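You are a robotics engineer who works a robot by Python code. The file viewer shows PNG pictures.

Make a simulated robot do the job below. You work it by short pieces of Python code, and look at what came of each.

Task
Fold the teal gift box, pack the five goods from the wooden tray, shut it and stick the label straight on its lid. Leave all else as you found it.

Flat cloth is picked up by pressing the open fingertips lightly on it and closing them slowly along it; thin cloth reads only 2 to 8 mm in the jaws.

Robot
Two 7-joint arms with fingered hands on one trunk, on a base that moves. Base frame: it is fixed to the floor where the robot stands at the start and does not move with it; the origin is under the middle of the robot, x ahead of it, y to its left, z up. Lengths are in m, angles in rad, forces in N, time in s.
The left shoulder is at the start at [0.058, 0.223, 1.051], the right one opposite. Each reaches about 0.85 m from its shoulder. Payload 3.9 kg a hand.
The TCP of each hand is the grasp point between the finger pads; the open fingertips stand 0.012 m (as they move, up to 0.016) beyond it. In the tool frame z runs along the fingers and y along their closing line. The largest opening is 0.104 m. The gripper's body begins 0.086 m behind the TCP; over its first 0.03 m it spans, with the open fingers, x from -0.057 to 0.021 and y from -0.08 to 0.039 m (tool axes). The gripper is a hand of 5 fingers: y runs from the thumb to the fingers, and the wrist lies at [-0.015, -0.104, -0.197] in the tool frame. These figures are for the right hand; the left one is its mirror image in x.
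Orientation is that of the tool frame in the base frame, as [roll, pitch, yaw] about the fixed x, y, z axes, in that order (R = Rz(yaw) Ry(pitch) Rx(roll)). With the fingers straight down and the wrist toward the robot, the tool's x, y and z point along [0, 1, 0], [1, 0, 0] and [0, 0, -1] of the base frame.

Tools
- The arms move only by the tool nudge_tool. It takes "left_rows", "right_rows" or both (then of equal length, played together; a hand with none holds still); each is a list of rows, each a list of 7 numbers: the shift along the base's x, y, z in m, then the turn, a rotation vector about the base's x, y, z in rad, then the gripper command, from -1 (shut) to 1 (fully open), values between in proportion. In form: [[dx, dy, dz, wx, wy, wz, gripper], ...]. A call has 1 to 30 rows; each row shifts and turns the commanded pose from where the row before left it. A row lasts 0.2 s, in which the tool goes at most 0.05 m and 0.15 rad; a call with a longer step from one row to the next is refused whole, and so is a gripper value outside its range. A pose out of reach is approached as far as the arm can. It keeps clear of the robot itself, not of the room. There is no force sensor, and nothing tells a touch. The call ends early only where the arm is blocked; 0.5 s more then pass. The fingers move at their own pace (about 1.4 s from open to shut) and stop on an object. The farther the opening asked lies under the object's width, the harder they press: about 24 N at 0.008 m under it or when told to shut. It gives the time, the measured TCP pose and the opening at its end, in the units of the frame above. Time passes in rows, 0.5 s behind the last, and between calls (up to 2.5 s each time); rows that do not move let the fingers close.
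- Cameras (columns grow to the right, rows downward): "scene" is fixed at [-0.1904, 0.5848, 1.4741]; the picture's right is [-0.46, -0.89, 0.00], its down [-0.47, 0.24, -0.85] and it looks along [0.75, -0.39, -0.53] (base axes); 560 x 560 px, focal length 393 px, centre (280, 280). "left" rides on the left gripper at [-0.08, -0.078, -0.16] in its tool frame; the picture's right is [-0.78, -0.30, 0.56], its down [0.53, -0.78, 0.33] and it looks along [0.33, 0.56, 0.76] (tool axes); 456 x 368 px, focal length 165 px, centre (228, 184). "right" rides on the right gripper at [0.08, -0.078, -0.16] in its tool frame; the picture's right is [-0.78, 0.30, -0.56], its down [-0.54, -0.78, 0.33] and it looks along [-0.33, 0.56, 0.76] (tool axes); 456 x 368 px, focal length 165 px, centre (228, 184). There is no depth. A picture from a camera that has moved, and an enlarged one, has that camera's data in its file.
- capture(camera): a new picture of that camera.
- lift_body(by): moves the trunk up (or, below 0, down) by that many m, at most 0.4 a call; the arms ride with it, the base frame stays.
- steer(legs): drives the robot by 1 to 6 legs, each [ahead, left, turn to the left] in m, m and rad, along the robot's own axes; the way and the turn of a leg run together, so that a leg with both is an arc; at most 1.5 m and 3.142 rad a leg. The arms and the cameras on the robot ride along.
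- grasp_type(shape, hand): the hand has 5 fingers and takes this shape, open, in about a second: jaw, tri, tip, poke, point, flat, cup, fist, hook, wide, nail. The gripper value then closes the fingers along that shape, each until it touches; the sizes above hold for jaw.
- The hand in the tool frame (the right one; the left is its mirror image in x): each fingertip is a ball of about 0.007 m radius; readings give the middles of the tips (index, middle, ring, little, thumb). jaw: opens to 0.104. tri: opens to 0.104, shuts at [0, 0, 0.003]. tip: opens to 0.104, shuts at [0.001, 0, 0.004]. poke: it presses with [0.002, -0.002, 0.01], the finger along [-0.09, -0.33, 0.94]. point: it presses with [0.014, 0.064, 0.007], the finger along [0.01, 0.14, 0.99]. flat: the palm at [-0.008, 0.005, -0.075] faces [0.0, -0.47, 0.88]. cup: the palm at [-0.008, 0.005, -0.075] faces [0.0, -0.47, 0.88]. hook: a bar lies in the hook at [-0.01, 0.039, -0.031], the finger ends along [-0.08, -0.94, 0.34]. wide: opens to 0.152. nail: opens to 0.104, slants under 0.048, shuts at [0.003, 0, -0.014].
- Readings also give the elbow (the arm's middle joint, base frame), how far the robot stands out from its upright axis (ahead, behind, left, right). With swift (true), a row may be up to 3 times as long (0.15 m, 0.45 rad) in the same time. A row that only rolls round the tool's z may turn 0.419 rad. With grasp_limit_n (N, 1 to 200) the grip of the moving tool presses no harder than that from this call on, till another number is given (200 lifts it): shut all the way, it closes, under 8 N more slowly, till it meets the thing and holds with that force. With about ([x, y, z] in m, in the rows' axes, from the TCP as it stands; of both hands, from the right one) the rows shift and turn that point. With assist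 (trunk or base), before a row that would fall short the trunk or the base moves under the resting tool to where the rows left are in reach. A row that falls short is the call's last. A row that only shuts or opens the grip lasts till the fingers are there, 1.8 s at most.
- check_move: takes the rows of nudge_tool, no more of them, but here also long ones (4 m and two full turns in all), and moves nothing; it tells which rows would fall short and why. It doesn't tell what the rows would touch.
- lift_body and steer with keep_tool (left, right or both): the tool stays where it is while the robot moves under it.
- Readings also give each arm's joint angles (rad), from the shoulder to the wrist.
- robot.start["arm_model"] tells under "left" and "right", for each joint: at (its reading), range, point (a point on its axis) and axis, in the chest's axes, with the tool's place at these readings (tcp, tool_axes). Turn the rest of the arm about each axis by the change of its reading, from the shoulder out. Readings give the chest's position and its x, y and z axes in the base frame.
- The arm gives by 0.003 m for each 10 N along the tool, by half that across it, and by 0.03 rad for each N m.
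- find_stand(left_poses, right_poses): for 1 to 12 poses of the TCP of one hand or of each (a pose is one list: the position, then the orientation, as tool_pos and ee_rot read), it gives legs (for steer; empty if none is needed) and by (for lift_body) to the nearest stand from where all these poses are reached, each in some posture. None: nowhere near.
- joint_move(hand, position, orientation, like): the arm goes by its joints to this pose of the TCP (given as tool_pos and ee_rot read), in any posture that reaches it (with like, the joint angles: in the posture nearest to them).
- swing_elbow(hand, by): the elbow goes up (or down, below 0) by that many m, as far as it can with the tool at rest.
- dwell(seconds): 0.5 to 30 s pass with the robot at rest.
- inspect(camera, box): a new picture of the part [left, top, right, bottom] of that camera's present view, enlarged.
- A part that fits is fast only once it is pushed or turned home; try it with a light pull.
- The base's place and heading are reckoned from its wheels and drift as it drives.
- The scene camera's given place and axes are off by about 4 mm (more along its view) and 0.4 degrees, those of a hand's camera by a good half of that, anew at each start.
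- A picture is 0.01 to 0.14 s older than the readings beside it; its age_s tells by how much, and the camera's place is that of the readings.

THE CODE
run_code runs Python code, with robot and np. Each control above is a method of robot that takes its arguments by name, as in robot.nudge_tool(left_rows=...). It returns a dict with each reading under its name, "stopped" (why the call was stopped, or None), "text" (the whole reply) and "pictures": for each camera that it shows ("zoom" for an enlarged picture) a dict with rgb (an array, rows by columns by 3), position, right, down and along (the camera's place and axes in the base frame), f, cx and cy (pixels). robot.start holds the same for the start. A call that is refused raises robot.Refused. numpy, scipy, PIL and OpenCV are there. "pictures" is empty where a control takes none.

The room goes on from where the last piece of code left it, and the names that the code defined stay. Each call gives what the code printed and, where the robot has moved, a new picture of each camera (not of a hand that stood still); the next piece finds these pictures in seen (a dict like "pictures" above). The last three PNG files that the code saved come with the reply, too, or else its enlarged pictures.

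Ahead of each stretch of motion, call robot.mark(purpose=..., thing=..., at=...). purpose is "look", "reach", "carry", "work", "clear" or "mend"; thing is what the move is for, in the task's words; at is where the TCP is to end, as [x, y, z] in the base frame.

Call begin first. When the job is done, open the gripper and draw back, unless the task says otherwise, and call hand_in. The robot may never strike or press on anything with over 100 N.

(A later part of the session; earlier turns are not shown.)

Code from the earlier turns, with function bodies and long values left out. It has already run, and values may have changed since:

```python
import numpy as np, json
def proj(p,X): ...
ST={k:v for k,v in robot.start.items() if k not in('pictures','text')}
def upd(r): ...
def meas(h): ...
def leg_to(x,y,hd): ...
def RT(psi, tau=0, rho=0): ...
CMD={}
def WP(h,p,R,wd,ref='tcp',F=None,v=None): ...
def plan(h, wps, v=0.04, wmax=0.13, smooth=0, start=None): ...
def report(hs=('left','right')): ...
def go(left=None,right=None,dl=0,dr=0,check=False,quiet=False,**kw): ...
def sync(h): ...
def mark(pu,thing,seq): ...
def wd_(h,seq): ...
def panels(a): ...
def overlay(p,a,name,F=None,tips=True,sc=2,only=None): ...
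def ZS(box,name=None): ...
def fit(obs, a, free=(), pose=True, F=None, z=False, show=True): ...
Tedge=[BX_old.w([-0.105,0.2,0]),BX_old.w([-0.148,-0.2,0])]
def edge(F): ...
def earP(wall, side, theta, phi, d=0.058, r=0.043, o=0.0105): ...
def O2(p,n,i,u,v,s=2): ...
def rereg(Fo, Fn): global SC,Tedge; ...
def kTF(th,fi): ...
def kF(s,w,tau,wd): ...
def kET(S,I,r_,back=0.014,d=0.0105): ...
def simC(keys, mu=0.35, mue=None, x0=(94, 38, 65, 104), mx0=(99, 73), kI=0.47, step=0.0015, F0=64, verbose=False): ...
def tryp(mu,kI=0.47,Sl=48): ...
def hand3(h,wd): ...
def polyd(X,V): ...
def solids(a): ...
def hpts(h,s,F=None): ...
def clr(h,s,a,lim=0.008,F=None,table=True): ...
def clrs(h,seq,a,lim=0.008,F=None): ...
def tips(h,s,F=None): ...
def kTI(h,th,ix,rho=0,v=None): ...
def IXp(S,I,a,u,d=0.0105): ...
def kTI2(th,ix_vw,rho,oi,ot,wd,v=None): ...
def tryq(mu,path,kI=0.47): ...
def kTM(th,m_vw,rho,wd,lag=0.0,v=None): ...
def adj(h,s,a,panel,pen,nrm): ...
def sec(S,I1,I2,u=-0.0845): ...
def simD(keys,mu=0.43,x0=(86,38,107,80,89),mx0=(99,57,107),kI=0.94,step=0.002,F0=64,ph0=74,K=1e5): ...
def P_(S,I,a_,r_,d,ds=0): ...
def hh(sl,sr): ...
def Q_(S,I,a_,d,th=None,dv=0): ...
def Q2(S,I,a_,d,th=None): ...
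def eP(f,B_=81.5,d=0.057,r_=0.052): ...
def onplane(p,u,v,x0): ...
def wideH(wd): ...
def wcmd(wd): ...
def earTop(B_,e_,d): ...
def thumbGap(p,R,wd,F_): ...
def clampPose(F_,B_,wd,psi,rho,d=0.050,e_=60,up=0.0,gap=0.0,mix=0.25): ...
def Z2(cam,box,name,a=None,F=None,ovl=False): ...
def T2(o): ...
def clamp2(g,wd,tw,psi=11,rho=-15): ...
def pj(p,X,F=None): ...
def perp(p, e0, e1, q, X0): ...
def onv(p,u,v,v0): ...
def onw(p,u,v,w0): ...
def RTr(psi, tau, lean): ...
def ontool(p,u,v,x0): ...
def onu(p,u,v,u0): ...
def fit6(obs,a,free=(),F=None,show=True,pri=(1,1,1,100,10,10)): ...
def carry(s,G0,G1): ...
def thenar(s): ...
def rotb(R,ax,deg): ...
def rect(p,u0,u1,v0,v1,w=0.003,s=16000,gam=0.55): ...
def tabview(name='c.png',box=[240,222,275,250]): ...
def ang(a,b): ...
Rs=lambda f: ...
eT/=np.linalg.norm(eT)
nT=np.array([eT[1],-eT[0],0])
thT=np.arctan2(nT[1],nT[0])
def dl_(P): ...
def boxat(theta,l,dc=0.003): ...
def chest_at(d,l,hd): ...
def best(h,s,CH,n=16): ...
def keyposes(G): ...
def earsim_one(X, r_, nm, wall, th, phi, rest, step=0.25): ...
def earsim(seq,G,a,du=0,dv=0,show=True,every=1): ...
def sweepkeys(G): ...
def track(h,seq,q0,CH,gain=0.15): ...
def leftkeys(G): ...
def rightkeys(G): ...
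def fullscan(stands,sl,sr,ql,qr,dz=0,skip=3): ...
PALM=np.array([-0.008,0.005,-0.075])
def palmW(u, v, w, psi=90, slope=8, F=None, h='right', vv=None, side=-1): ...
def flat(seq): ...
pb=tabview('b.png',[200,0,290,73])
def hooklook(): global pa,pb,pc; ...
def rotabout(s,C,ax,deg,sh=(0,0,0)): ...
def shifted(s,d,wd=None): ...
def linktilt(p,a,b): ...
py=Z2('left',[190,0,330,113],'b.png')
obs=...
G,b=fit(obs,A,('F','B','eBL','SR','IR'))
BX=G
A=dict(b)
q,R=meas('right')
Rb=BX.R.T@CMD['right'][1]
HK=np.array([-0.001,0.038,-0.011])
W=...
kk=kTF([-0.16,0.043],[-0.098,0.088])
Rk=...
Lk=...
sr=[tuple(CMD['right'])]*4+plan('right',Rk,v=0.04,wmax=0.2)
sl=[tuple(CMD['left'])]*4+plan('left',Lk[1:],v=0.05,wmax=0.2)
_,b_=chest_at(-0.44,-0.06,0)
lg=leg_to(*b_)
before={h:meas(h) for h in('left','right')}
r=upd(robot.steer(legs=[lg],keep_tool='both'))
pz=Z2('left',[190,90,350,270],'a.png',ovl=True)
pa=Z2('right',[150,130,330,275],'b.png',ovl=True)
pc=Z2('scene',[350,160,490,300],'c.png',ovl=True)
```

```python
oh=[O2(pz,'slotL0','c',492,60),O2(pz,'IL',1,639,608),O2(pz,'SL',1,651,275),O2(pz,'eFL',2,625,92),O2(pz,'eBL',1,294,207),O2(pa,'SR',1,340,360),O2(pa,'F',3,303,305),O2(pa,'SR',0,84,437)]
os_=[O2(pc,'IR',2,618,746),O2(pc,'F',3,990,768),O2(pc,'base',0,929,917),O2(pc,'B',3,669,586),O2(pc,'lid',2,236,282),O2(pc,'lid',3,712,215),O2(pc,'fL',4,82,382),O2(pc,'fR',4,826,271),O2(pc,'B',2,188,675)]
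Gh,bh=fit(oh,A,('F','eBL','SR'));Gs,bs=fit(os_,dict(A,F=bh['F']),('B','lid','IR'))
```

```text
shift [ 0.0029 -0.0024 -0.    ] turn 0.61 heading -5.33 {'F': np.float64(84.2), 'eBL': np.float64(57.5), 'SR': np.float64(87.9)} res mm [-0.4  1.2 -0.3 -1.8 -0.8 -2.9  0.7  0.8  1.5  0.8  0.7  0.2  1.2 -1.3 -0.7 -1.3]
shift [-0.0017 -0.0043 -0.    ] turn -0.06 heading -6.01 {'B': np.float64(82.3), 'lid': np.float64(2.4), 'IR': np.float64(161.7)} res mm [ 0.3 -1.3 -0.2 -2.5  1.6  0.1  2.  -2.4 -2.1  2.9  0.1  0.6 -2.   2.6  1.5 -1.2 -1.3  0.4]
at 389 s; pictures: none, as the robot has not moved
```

```python
rereg(Gs,Gh);BX=Gh;A=dict(bs,eBL=bh['eBL'],SR=bh['SR'])
def tabframe():
    global eT,nT,thT
    eT=(Tedge[0]-Tedge[1]);eT/=np.linalg.norm(eT);nT=np.array([eT[1],-eT[0],0]);thT=np.arctan2(nT[1],nT[0])
tabframe()
s=tuple(CMD['right'])
W=[shifted(s,(0,0.003,0.016),0.04)+(0.008,),WP('right',[-0.012,-0.090,0.068],RT(86,-18),0.085,ref=[-0.001,0.030,-0.015]),WP('right',[-0.012,-0.098,0.094],RT(88,-32),0.104,ref=HK)]
sr=plan('right',W,v=0.014,wmax=0.1,smooth=1);sl=[shifted(CMD['left'],(0,0,-0.002))]
r=go(right=sr,check=True)
if 'every row' in r['text']:
    mark('mend','right wall of the teal gift box (grip anew)',sr)
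    go(left=sl,right=sr)
    q,R=meas('right');print(np.round(BX.b(q+np.array(ST['right_fingertips'])@R.T),4).tolist())
    pa=Z2('right',[120,130,330,300],'b.png');pc=Z2('scene',[400,205,490,295],'c.png')
```

```text
10 rows: every row is in reach
right fingertips at the last pose, as now bent (base frame): [[0.583, -0.462, 0.962], [0.601, -0.465, 0.958], [0.619, -0.468, 0.961], [0.635, -0.472, 0.955], [0.546, -0.429, 0.918]]
left tcp [0.008  0.2706 0.0133] err mm [-1.2 -0.5  7.8] rot deg [-0.6 -0.2  0.3] w 0.0344 elbow [-0.333  0.388  0.219] q [1.607, 0.738, -1.442, 0.953, 2.037, -1.196, -1.08]
    idx [0.0154 0.2456 0.0093] mid [0.0297 0.2536 0.0095] thumb [-0.0043  0.2923  0.0094]
right tcp [-0.0131 -0.1315  0.1068] err mm [1.2 4.5 2. ] rot deg [-0.5  0.2  0.7] w 0.04 elbow [-0.199 -0.32   0.229] q [1.637, 0.25, -1.079, 1.107, 1.314, -1.873, -0.658]
    idx [-0.0208 -0.0947  0.1025] mid [-0.0026 -0.0953  0.0968] thumb [-0.0603 -0.0671  0.1167]
t 392.3 chest [0.0279, -0.3815, 1.0579]
[[-0.0208, -0.0947, 0.1025], [-0.0026, -0.0953, 0.0968], [0.0166, -0.0984, 0.1022], [0.0347, -0.0989, 0.121], [-0.0603, -0.0671, 0.1167]]
at 392 s; pictures: scene, right, b.png, c.png
```

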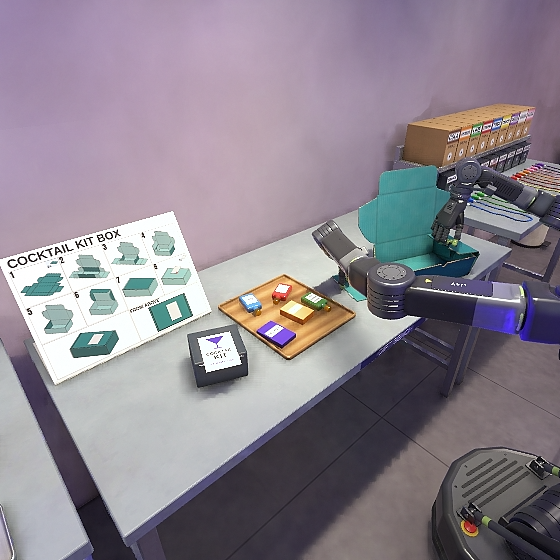

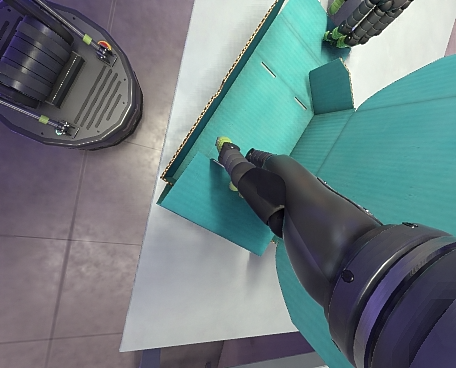

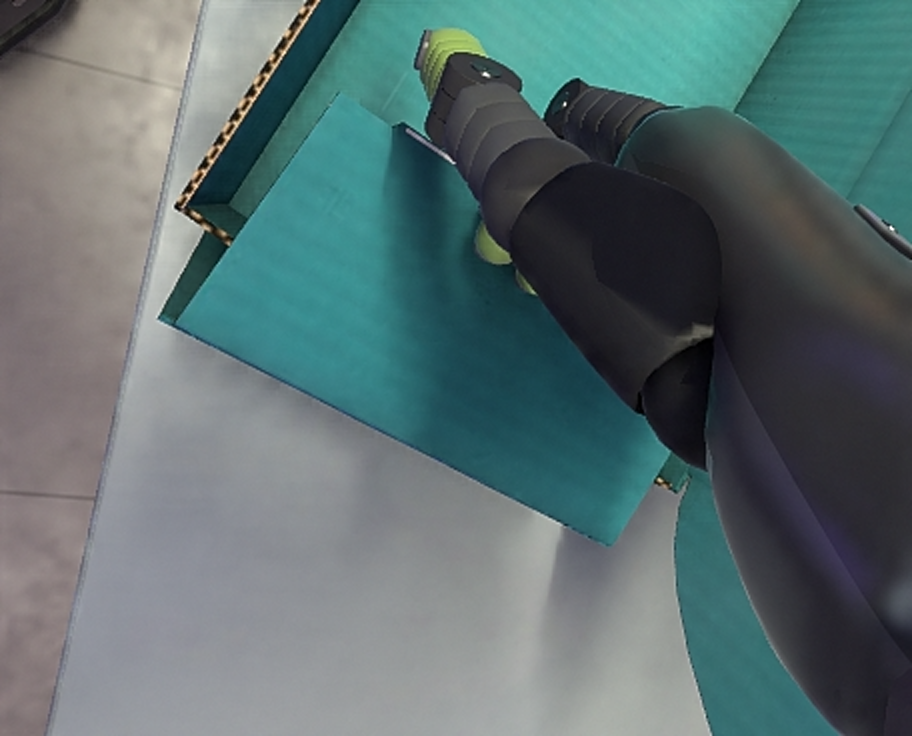

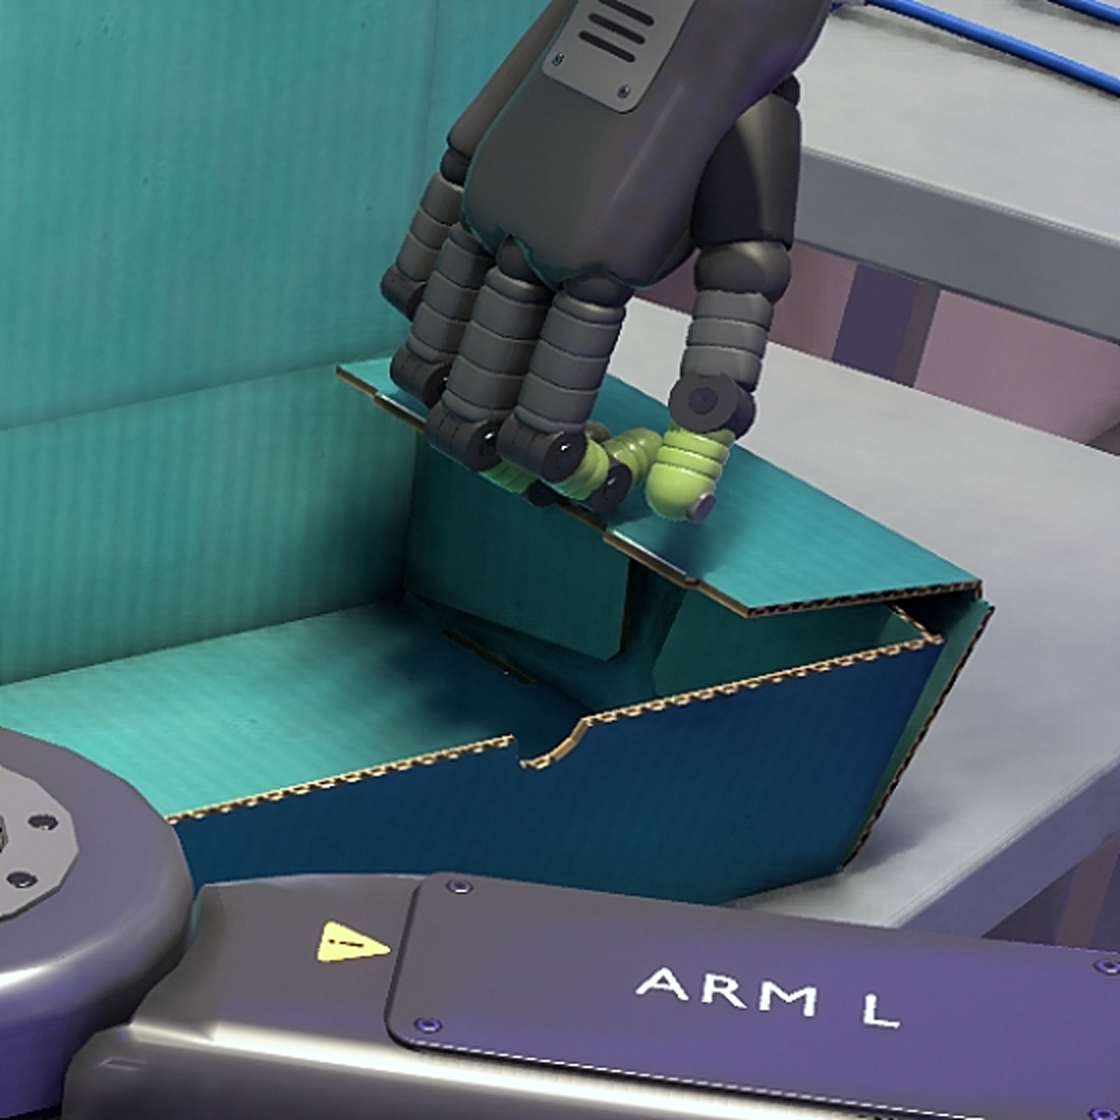

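```python
sync('right')
obs=[O2(pc,'IR',2,338,370),O2(pc,'IR',1,750,612),O2(pc,'IR',0,978,588),O2(pc,'SR',1,990,606),O2(pc,'F',3,938,640),O2(pc,'base',0,845,866),
     O2(pa,'IR',1,338,95),O2(pa,'IR',0,174,325),O2(pa,'IR',3,609,545),O2(pa,'F',3,182,205),O2(pa,'B',3,683,487),O2(pc,'eBR',1,616,657)]
G,b=fit(obs,dict(A,SR=65,IR=110,eBR=75),('F','B','SR','IR','eBR'))
print(np.round(panels(b)['IR'],3))
overlay(pc,b,'c.png',F=G)
```

```text
shift [ 0.0022 -0.0054 -0.    ] turn -0.08 heading -5.41 {'F': np.float64(79.8), 'B': np.float64(80.3), 'SR': np.float64(67.9), 'IR': np.float64(109.3), 'eBR': np.float64(87.6)} res mm [ 1.5  0.  -0.3  0.3  1.2 -2.3  2.8 -1.   1.5 -2.3 -1.6 -1.8  0.8  0.   2.2 -0.9 -0.4 -1.5  0.6 -1.5 -1.1 -0.8 -0.2 -0.9]
[[-0.08  -0.155  0.08 ]
 [-0.078 -0.079  0.084]
 [ 0.078 -0.079  0.084]
 [ 0.08  -0.155  0.08 ]]
at 392 s; pictures: c.png
```

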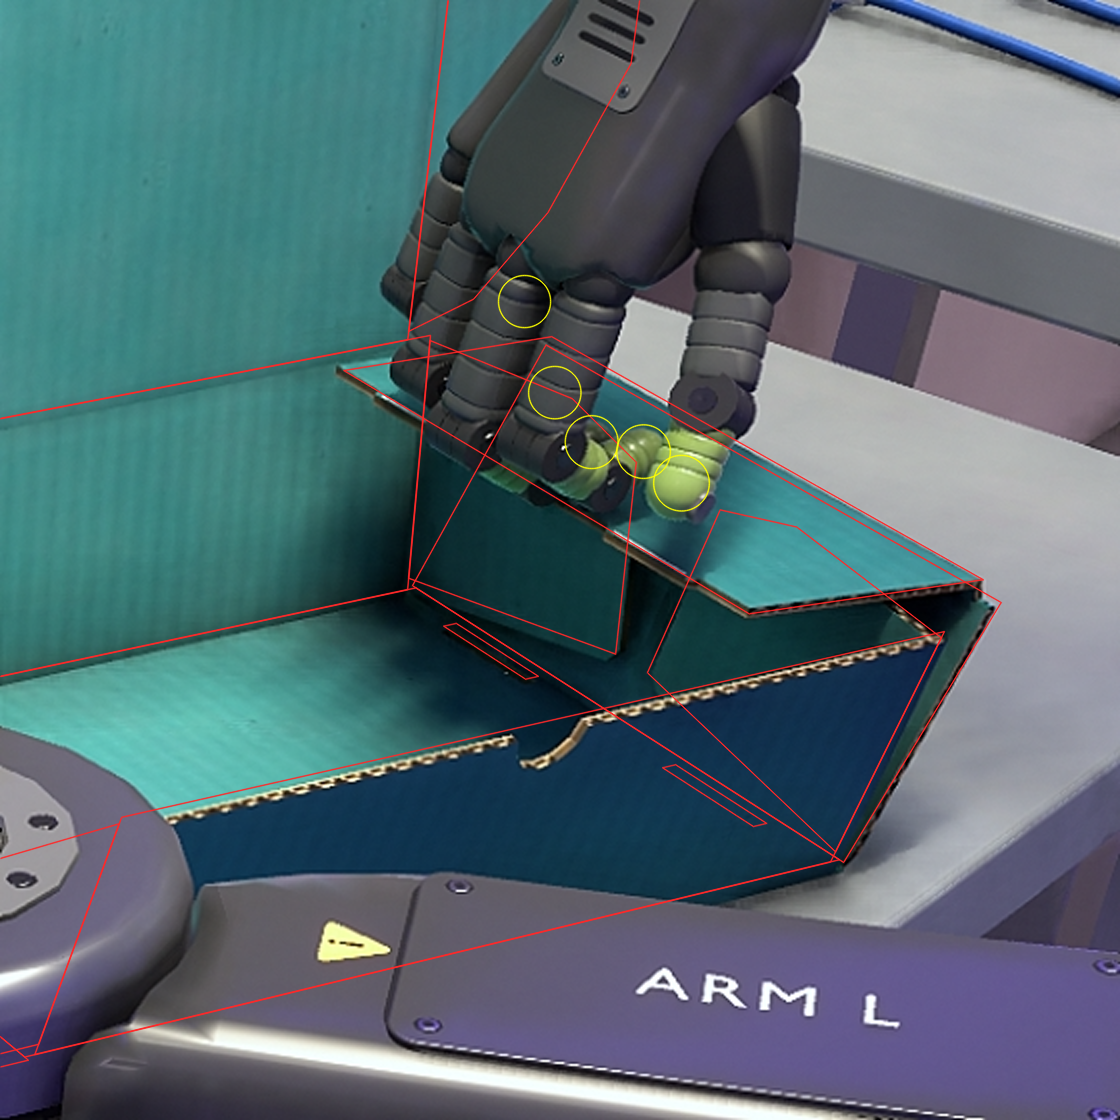

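```python
BX=G;A=dict(b)
s=tuple(CMD['right'])
sr=[shifted(s,d,0.104) for d in [(0,-0.006,0.006),(0,-0.017,0.010),(0,-0.028,0.012)]]
go(right=sr,quiet=True)
upd(robot.grasp_type(shape='jaw',hand='right'));CMD['right'][2]=0.104;report()
pa=Z2('right',[120,130,330,300],'b.png');pc=Z2('scene',[400,205,490,295],'c.png',ovl=True)
```

```text
left tcp [0.005  0.2761 0.0134] err mm [-1.6 -0.5  7.9] rot deg [-0.7 -0.2  0.3] w 0.0344 elbow [-0.338  0.388  0.22 ] q [1.604, 0.735, -1.442, 0.946, 2.037, -1.196, -1.082]
    idx [0.0124 0.2514 0.0097] mid [0.0267 0.2591 0.0097] thumb [-0.0073  0.2978  0.0095]
right tcp [-0.0165 -0.1514  0.1238] err mm [-1.4  2.8  5. ] rot deg [ 0.9 -0.  -0.1] w 0.0948 elbow [-0.203 -0.345  0.247] q [1.698, 0.335, -1.152, 1.141, 1.424, -1.847, -0.672]
    idx [-0.0213 -0.1084  0.0927] mid [-0.0041 -0.1061  0.0928] thumb [-0.0233 -0.1992  0.1493]
t 394.1 chest [0.0263, -0.3809, 1.059]
at 395 s; pictures: scene, right, b.png, c.png
```

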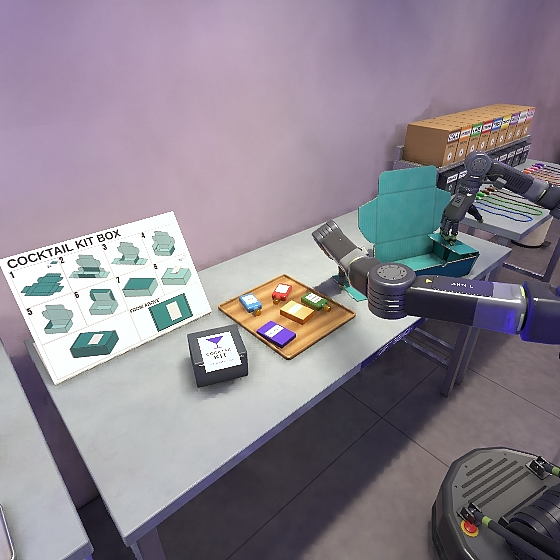

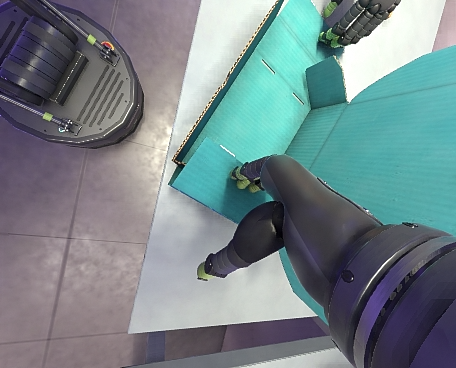

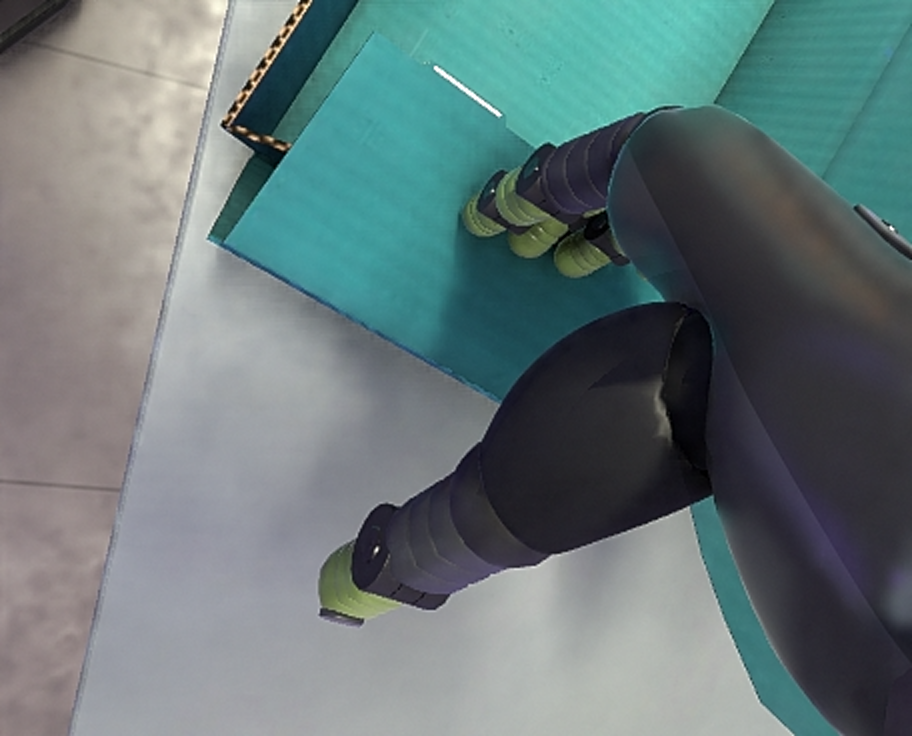

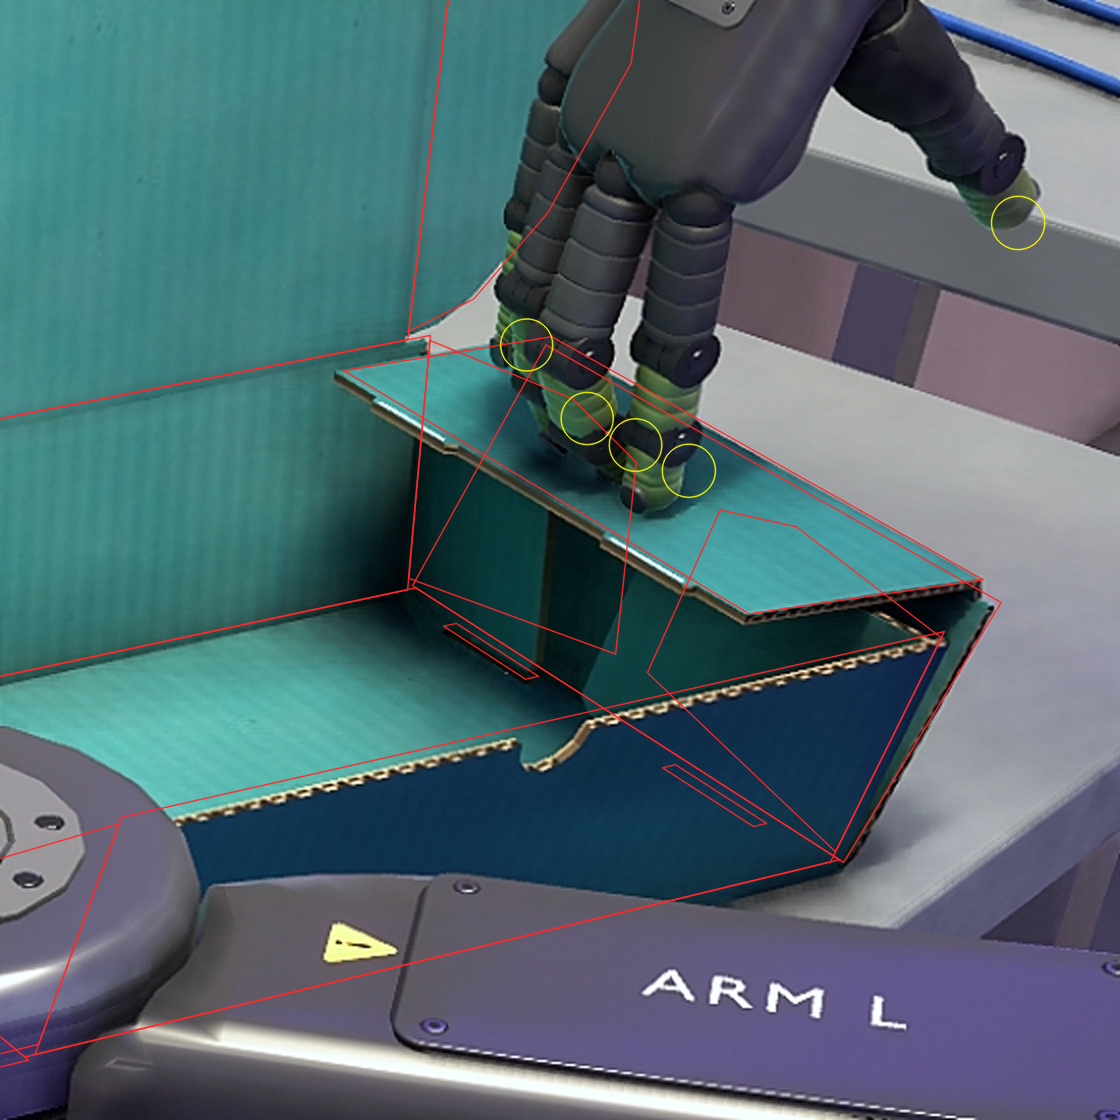

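```python
def WKr(f,t,u=-0.012,psi=88,lean=0,v=None,F=None):
    k=kTF(t,f);return WP('right',[u,k[0],k[1]],RTr(psi,k[2],lean),max(k[3],0),v=v,F=F)
k1=kF(-0.101,0.094,-28,0.104);k2=kF(-0.101,0.094,5,0.09)
W=[WP('right',[-0.012,k1[0],k1[1]],RT(88,k1[2]),k1[3]),WP('right',[-0.012,k2[0],k2[1]],RT(88,k2[2]),k2[3]),WKr((-0.100,0.094),(-0.163,0.046))]
sr=plan('right',W,v=0.02,wmax=0.13,smooth=1)
r=go(right=sr,check=True)
def walllook(box=[400,205,490,295]):
    global pa,pb,pc
    pa=Z2('right',[120,130,330,300],'a.png');pc=Z2('scene',box,'c.png')
    pl=robot.capture(camera='left')['pictures']['left'];c=proj(pl,BX.w([0,-0.12,0.012]))[0];t=max(0,int(c[1]-45))
    pb=tabview('b.png',[int(c[0]-55),t,int(c[0]+55),t+89])
if 'every row' in r['text']:
    go(right=sr);walllook()
```

```text
10 rows: every row is in reach
right fingertips at the last pose, as now bent (base frame): [[0.589, -0.458, 0.904], [0.607, -0.456, 0.908], [0.624, -0.46, 0.91], [0.637, -0.476, 0.925], [0.583, -0.551, 0.837]]
left tcp [0.0059 0.2751 0.0146] err mm [-0.7 -1.4  9.1] rot deg [-0.6 -0.1  0.2] w 0.0336 elbow [-0.337  0.389  0.221] q [1.606, 0.735, -1.442, 0.946, 2.039, -1.197, -1.082]
    idx [0.0121 0.2515 0.011 ] mid [0.0268 0.259  0.01  ] thumb [-0.0063  0.2969  0.0107]
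right tcp [-0.0122 -0.1332  0.0729] err mm [-0.2 -0.6  0.6] rot deg [0.4 0.  0. ] w 0.0668 elbow [-0.283 -0.435  0.089] q [1.058, 0.595, -0.578, 1.285, 2.026, -1.264, -1.15]
    idx [-0.0172 -0.099   0.0939] mid [-0.0005 -0.0998  0.0946] thumb [-0.0134 -0.1637  0.0451]
t 399.3 chest [0.0261, -0.3837, 1.0592]
at 399 s; pictures: scene, right, a.png, c.png, b.png
```

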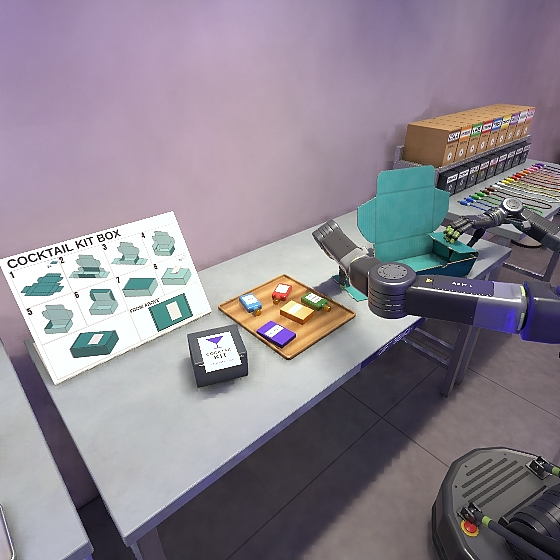

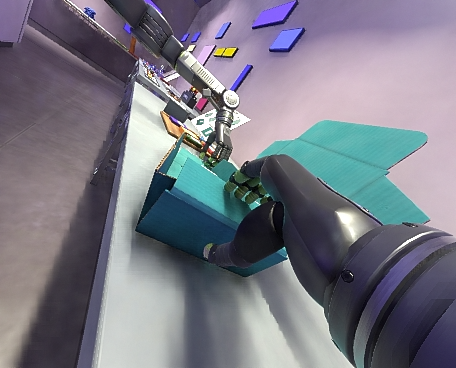

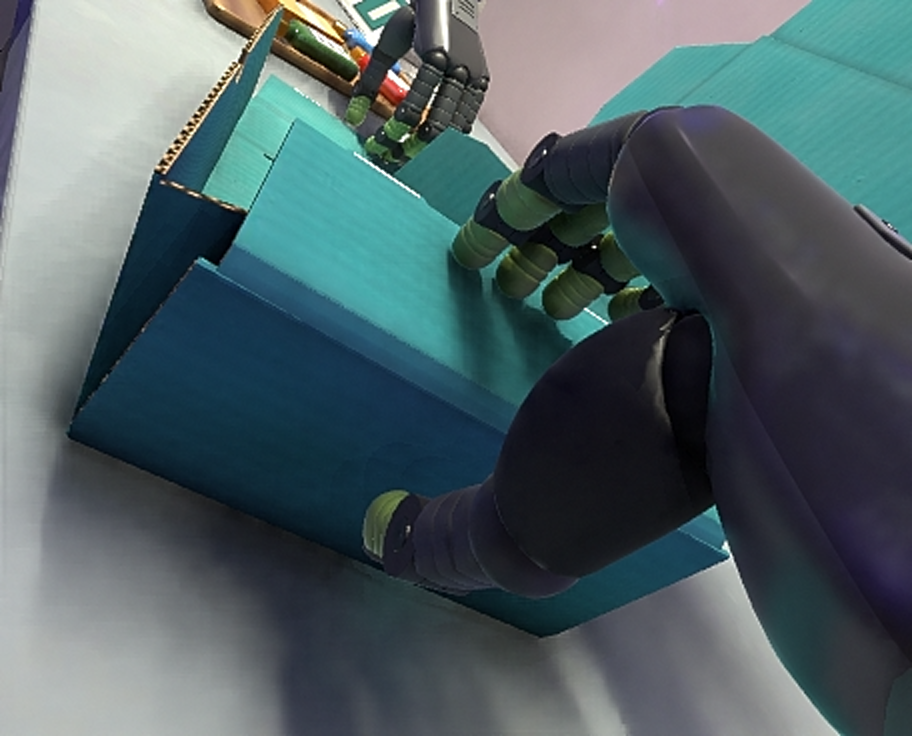

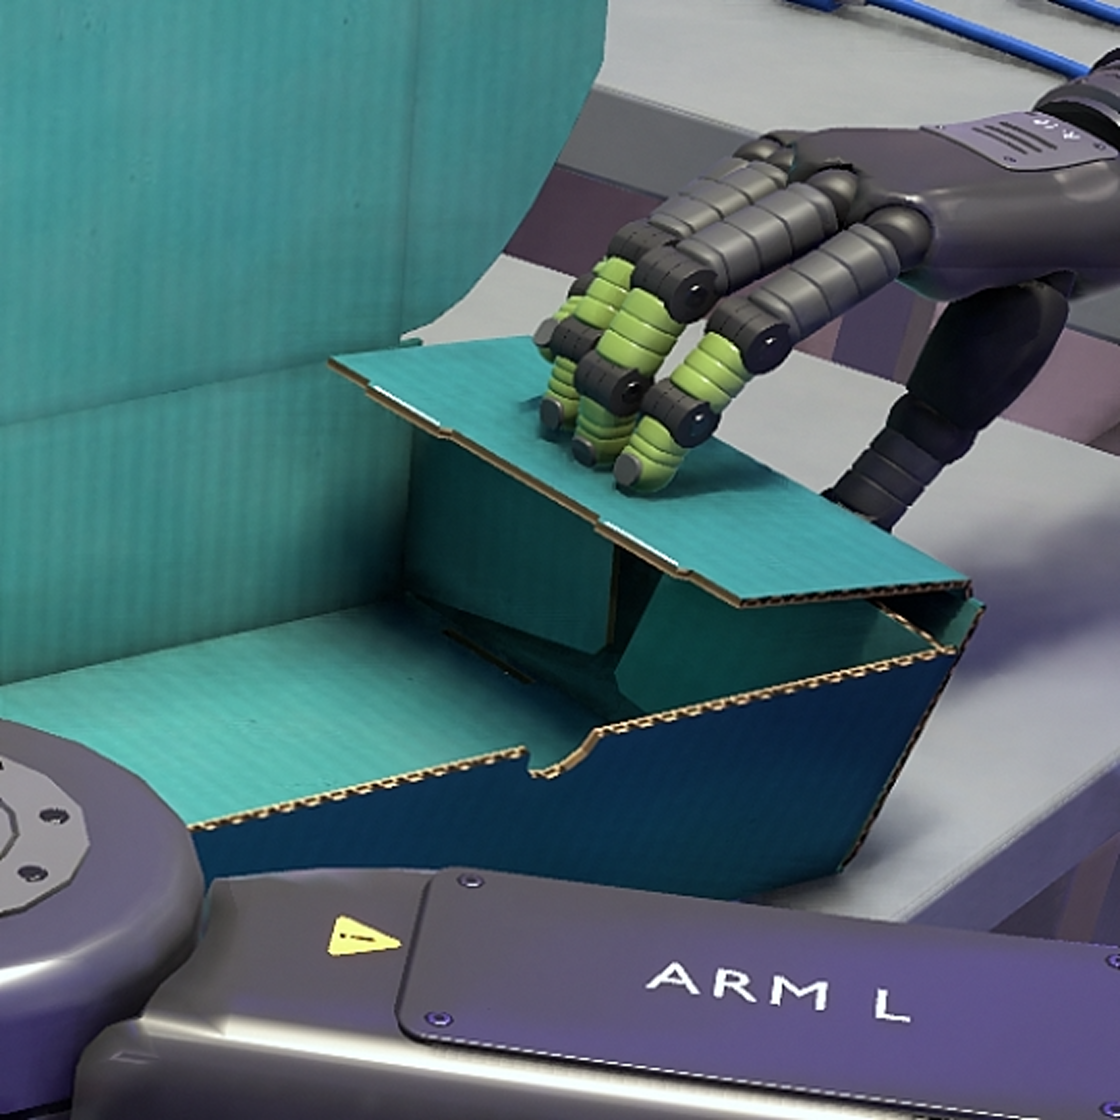

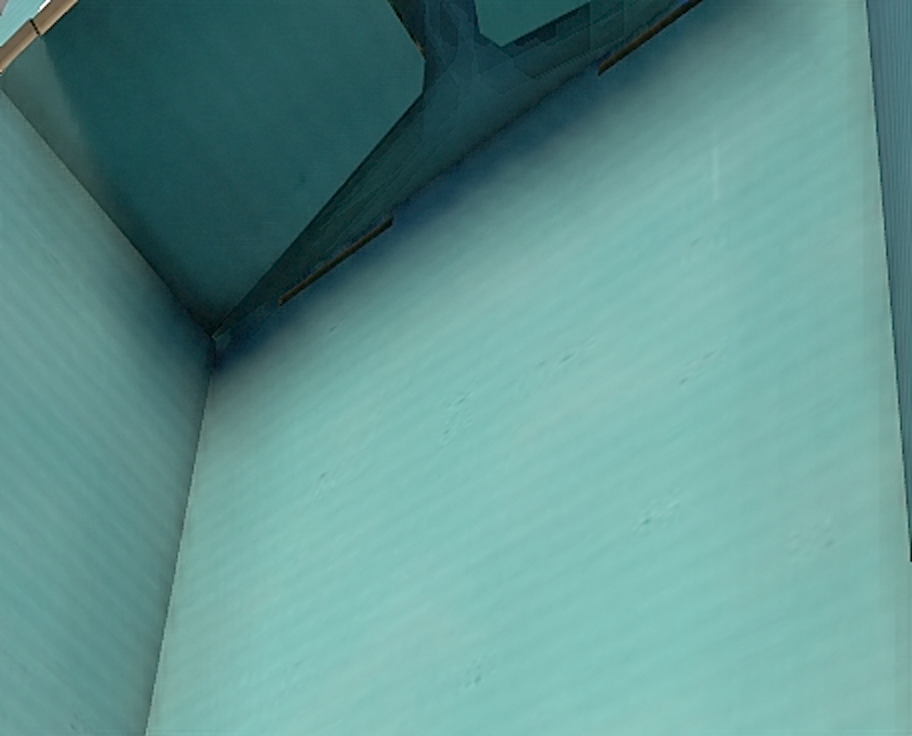

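```python
W=[WKr((-0.098,0.094),(-0.153,0.047),u=-0.014),WKr((-0.088,0.093),(-0.147,0.048),u=-0.016),WKr((-0.080,0.0905),(-0.1435,0.049),u=-0.018)]
sr=plan('right',W,v=0.005,wmax=0.05)
mark('work','right wall of the teal gift box',sr)
go(right=sr);walllook()
```

```text
left tcp [0.0062 0.2754 0.0142] err mm [-0.4 -1.2  8.7] rot deg [-0.6 -0.2  0.2] w 0.0347 elbow [-0.337  0.389  0.221] q [1.604, 0.735, -1.442, 0.948, 2.037, -1.196, -1.082]
    idx [0.0126 0.2506 0.0107] mid [0.0273 0.2585 0.0101] thumb [-0.006   0.2971  0.0103]
right tcp [-0.0193 -0.1152  0.0719] err mm [-1.3 -2.5 -0.2] rot deg [ 0.2 -0.  -0.1] w 0.0634 elbow [-0.28  -0.43   0.094] q [1.087, 0.586, -0.628, 1.344, 1.946, -1.232, -1.061]
    idx [-0.024  -0.0811  0.09  ] mid [-0.0071 -0.0806  0.0896] thumb [-0.0194 -0.1466  0.0468]
t 400.8 chest [0.0262, -0.3836, 1.0592]
at 401 s; pictures: scene, right, a.png, c.png, b.png
```

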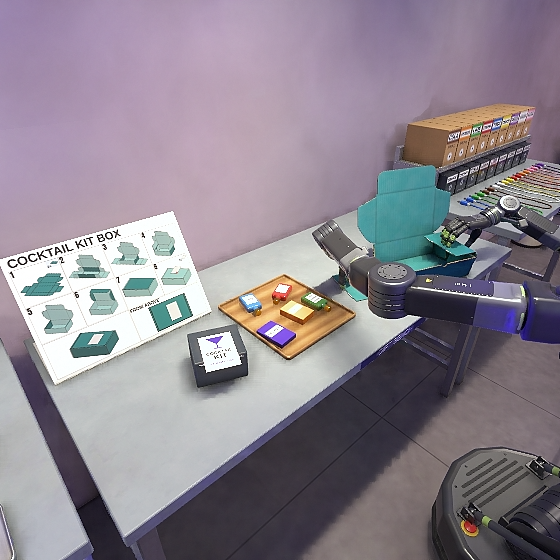

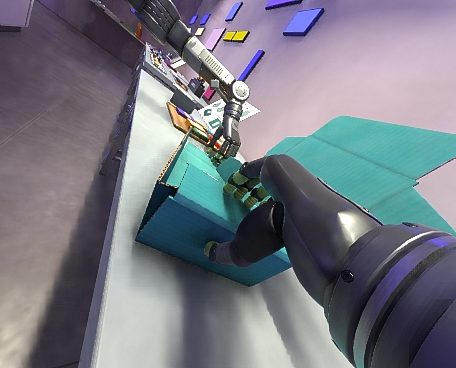

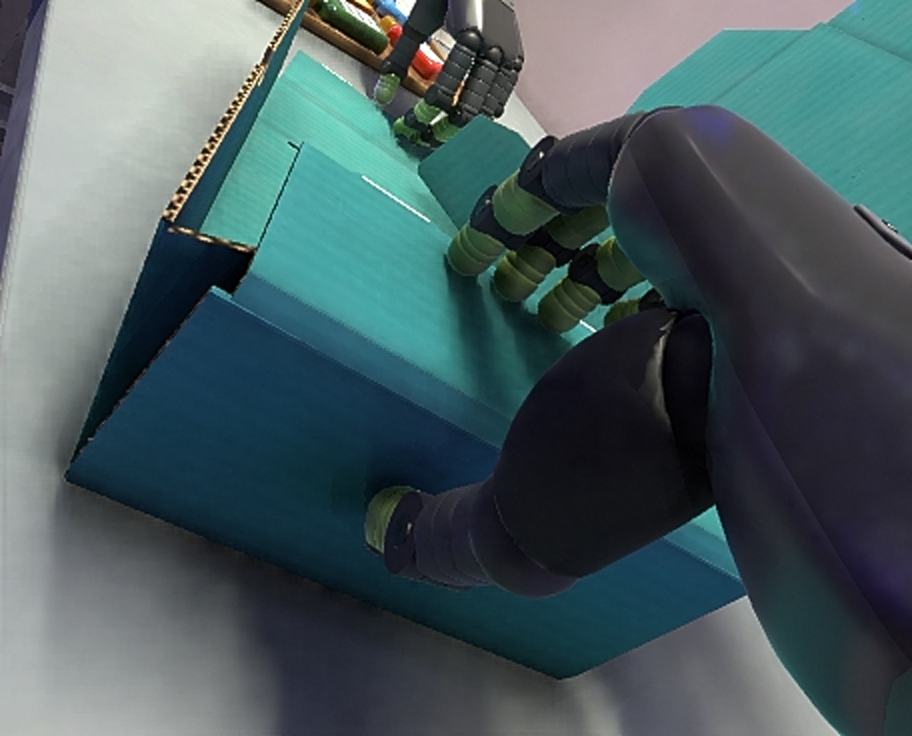

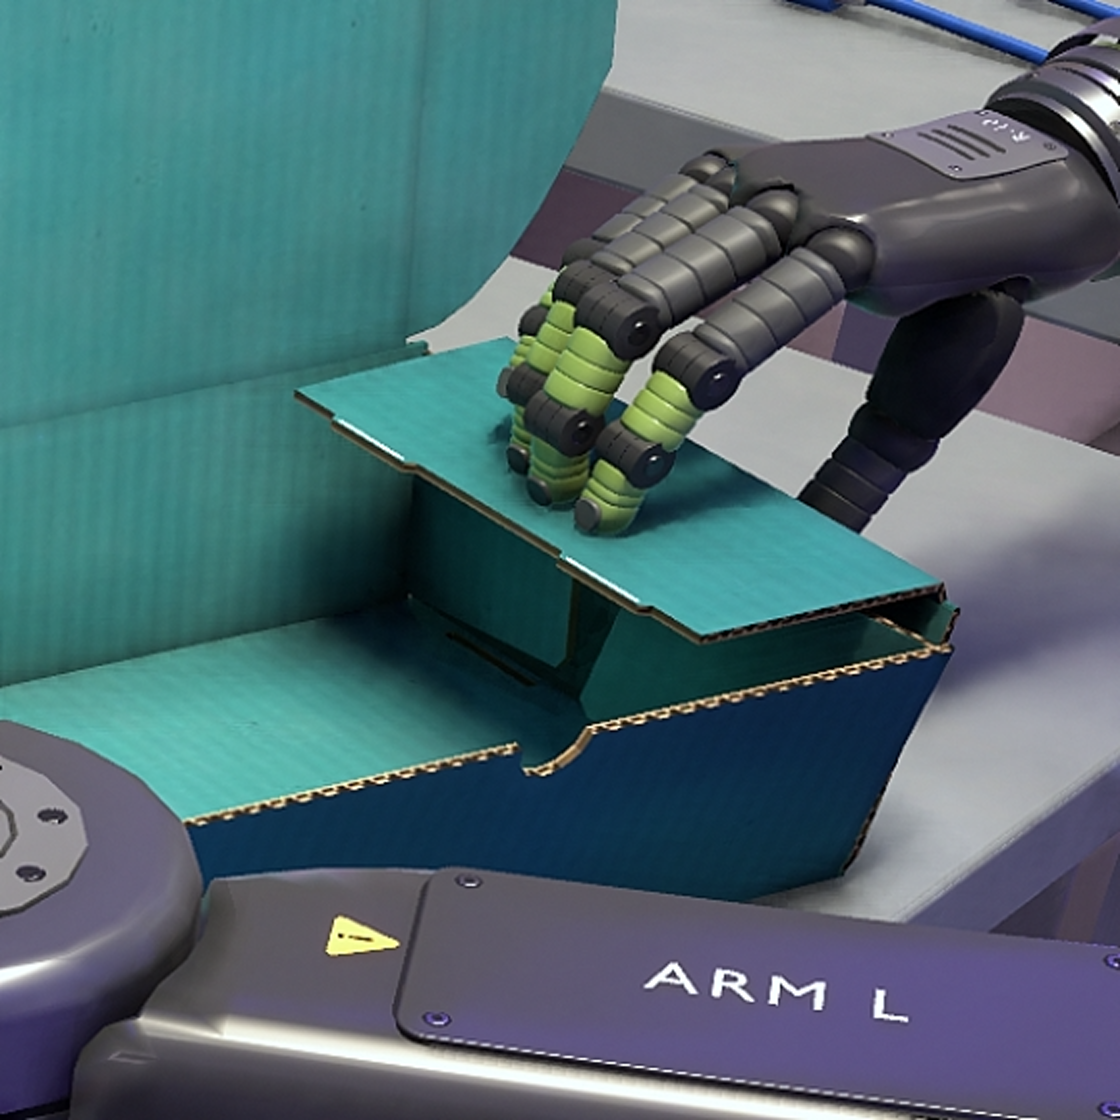

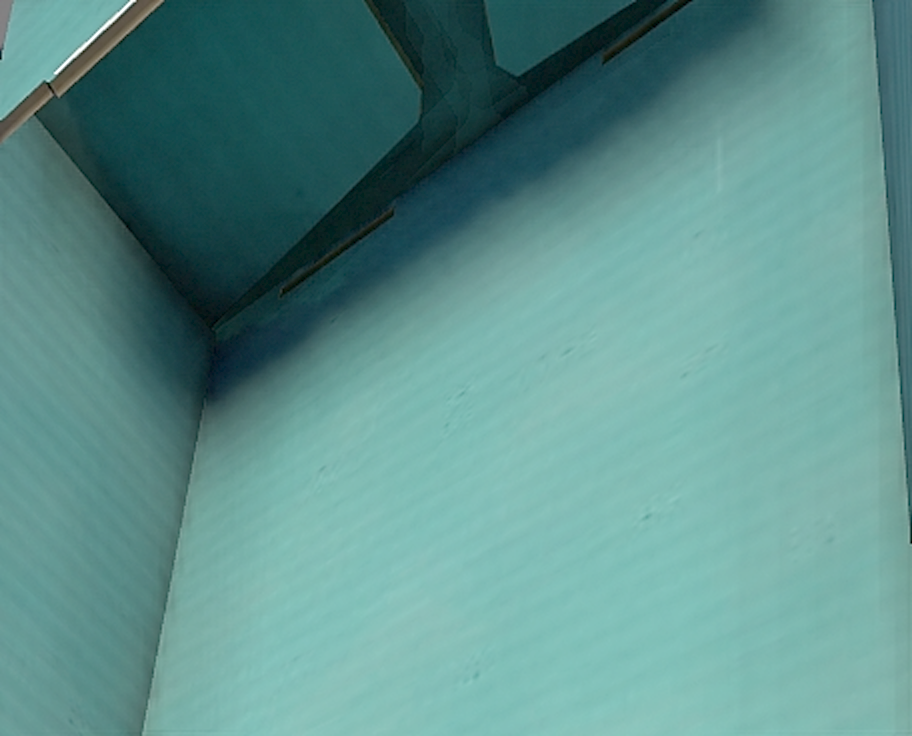

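```python
W=[WKr((-0.079,0.098),(-0.1430,0.049),u=-0.018),WKr((-0.074,0.101),(-0.1385,0.050),u=-0.018)]
sr=plan('right',W,v=0.003,wmax=0.04)
go(right=sr);walllook()
```

```text
left tcp [0.0064 0.2753 0.0146] err mm [-0.2 -1.2  9.1] rot deg [-0.6 -0.2  0.3] w 0.0339 elbow [-0.337  0.389  0.221] q [1.606, 0.737, -1.442, 0.948, 2.037, -1.196, -1.082]
    idx [0.0122 0.2512 0.0107] mid [0.0275 0.2584 0.0105] thumb [-0.0058  0.297   0.0107]
right tcp [-0.0199 -0.1093  0.078 ] err mm [-1.9 -1.9  0.2] rot deg [-0.1  0.2 -0.1] w 0.0694 elbow [-0.284 -0.426  0.083] q [1.047, 0.567, -0.585, 1.339, 1.995, -1.215, -1.1]
    idx [-0.0246 -0.0754  0.1003] mid [-0.0074 -0.0759  0.1   ] thumb [-0.0218 -0.1424  0.0482]
t 402.5 chest [0.0263, -0.3839, 1.0592]
at 403 s; pictures: scene, right, a.png, c.png, b.png
```

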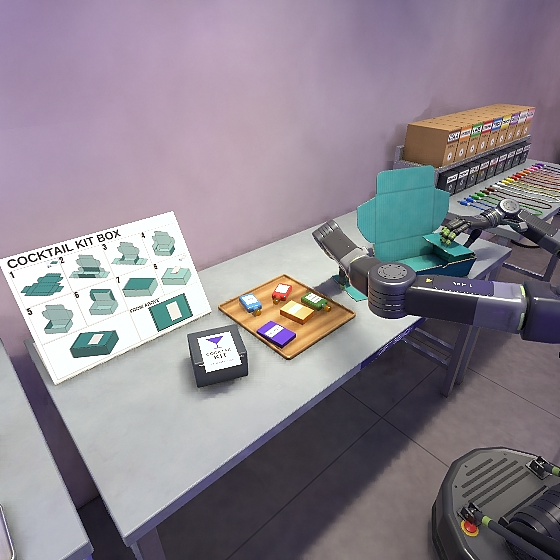

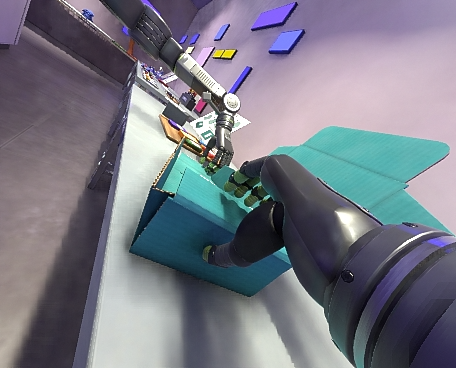

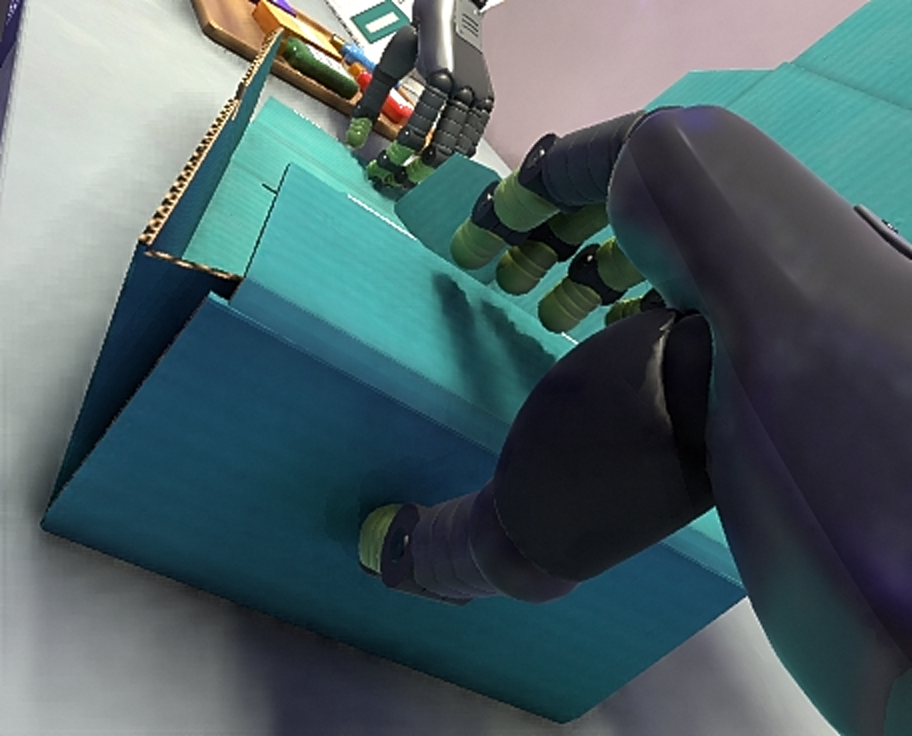

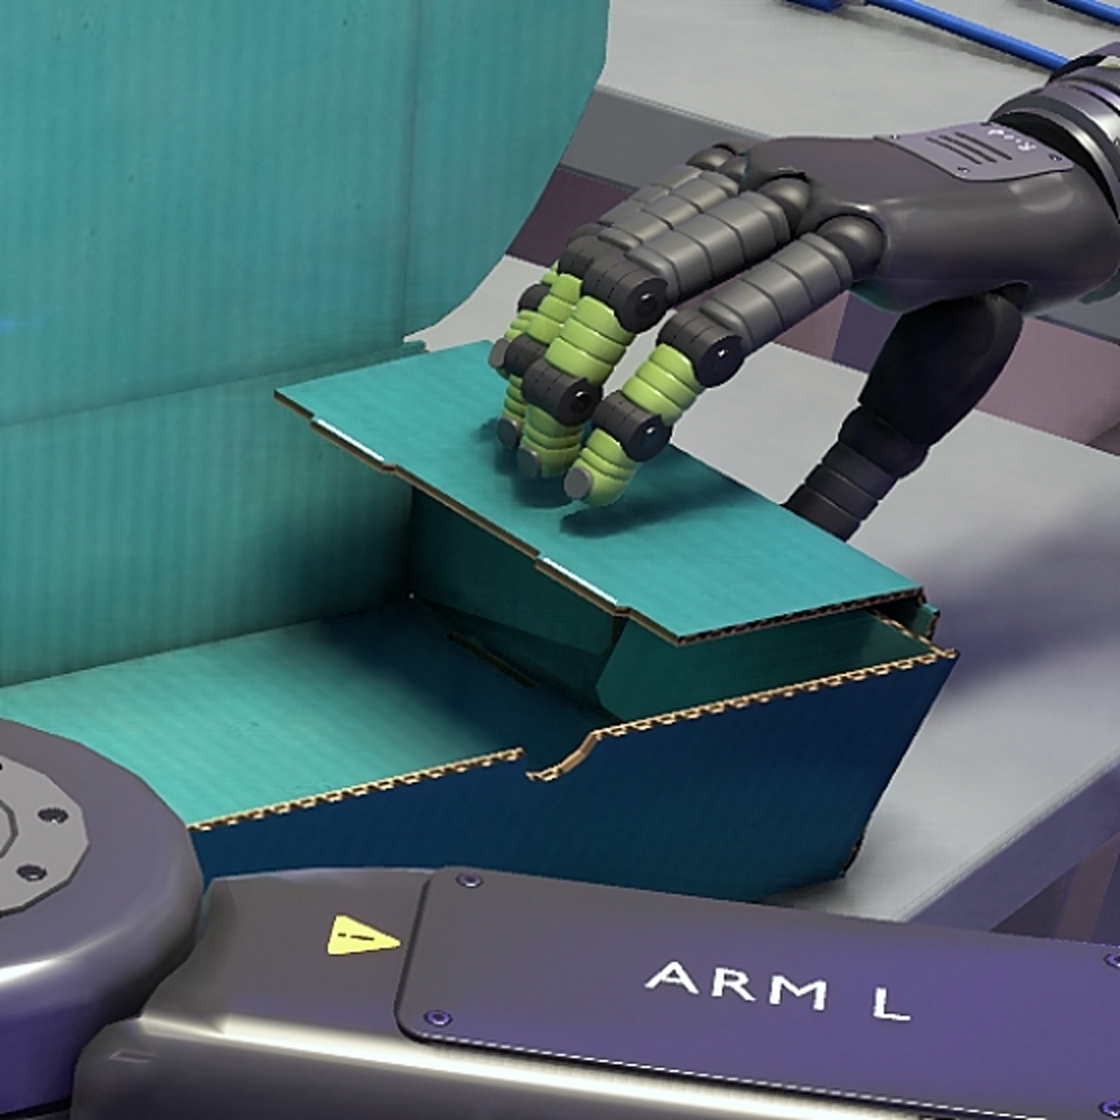

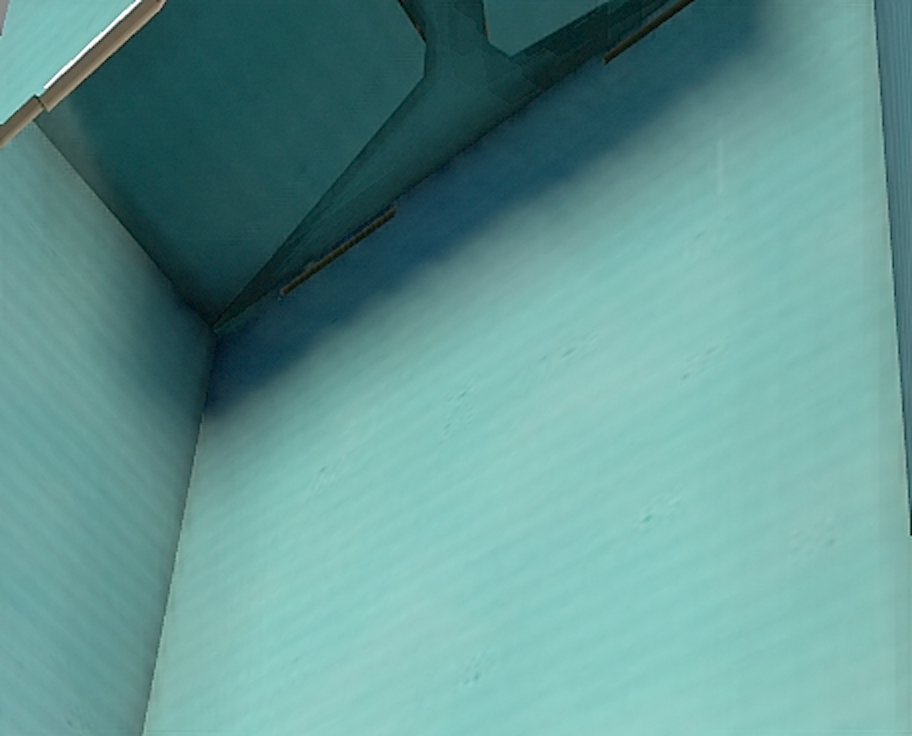

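```python
W=[WKr((-0.069,0.101),(-0.1335,0.050),u=-0.018,v=0.003),WKr((-0.067,0.090),(-0.1335,0.050),u=-0.018),WKr((-0.067,0.072),(-0.1335,0.049),u=-0.018)]
sr=plan('right',W,v=0.005,wmax=0.07)
go(right=sr);walllook()
```

```text
left tcp [0.0058 0.2755 0.0146] err mm [-0.8 -1.   9.1] rot deg [-0.5 -0.3  0.4] w 0.0344 elbow [-0.335  0.388  0.218] q [1.602, 0.73, -1.442, 0.935, 2.039, -1.196, -1.087]
    idx [0.0119 0.2511 0.0097] mid [0.0269 0.2587 0.0105] thumb [-0.0065  0.2973  0.0108]
right tcp [-0.019  -0.1014  0.0763] err mm [-1.  -0.8 13.3] rot deg [ 2.2 -0.2 -0.2] w 0.058 elbow [-0.258 -0.423  0.124] q [1.23, 0.565, -0.768, 1.354, 1.803, -1.271, -0.899]
    idx [-0.0238 -0.0674  0.0854] mid [-0.0062 -0.0653  0.0875] thumb [-0.0196 -0.1336  0.0604]
t 404.8 chest [0.0244, -0.3835, 1.0591]
at 405 s; pictures: scene, right, a.png, c.png, b.png
```

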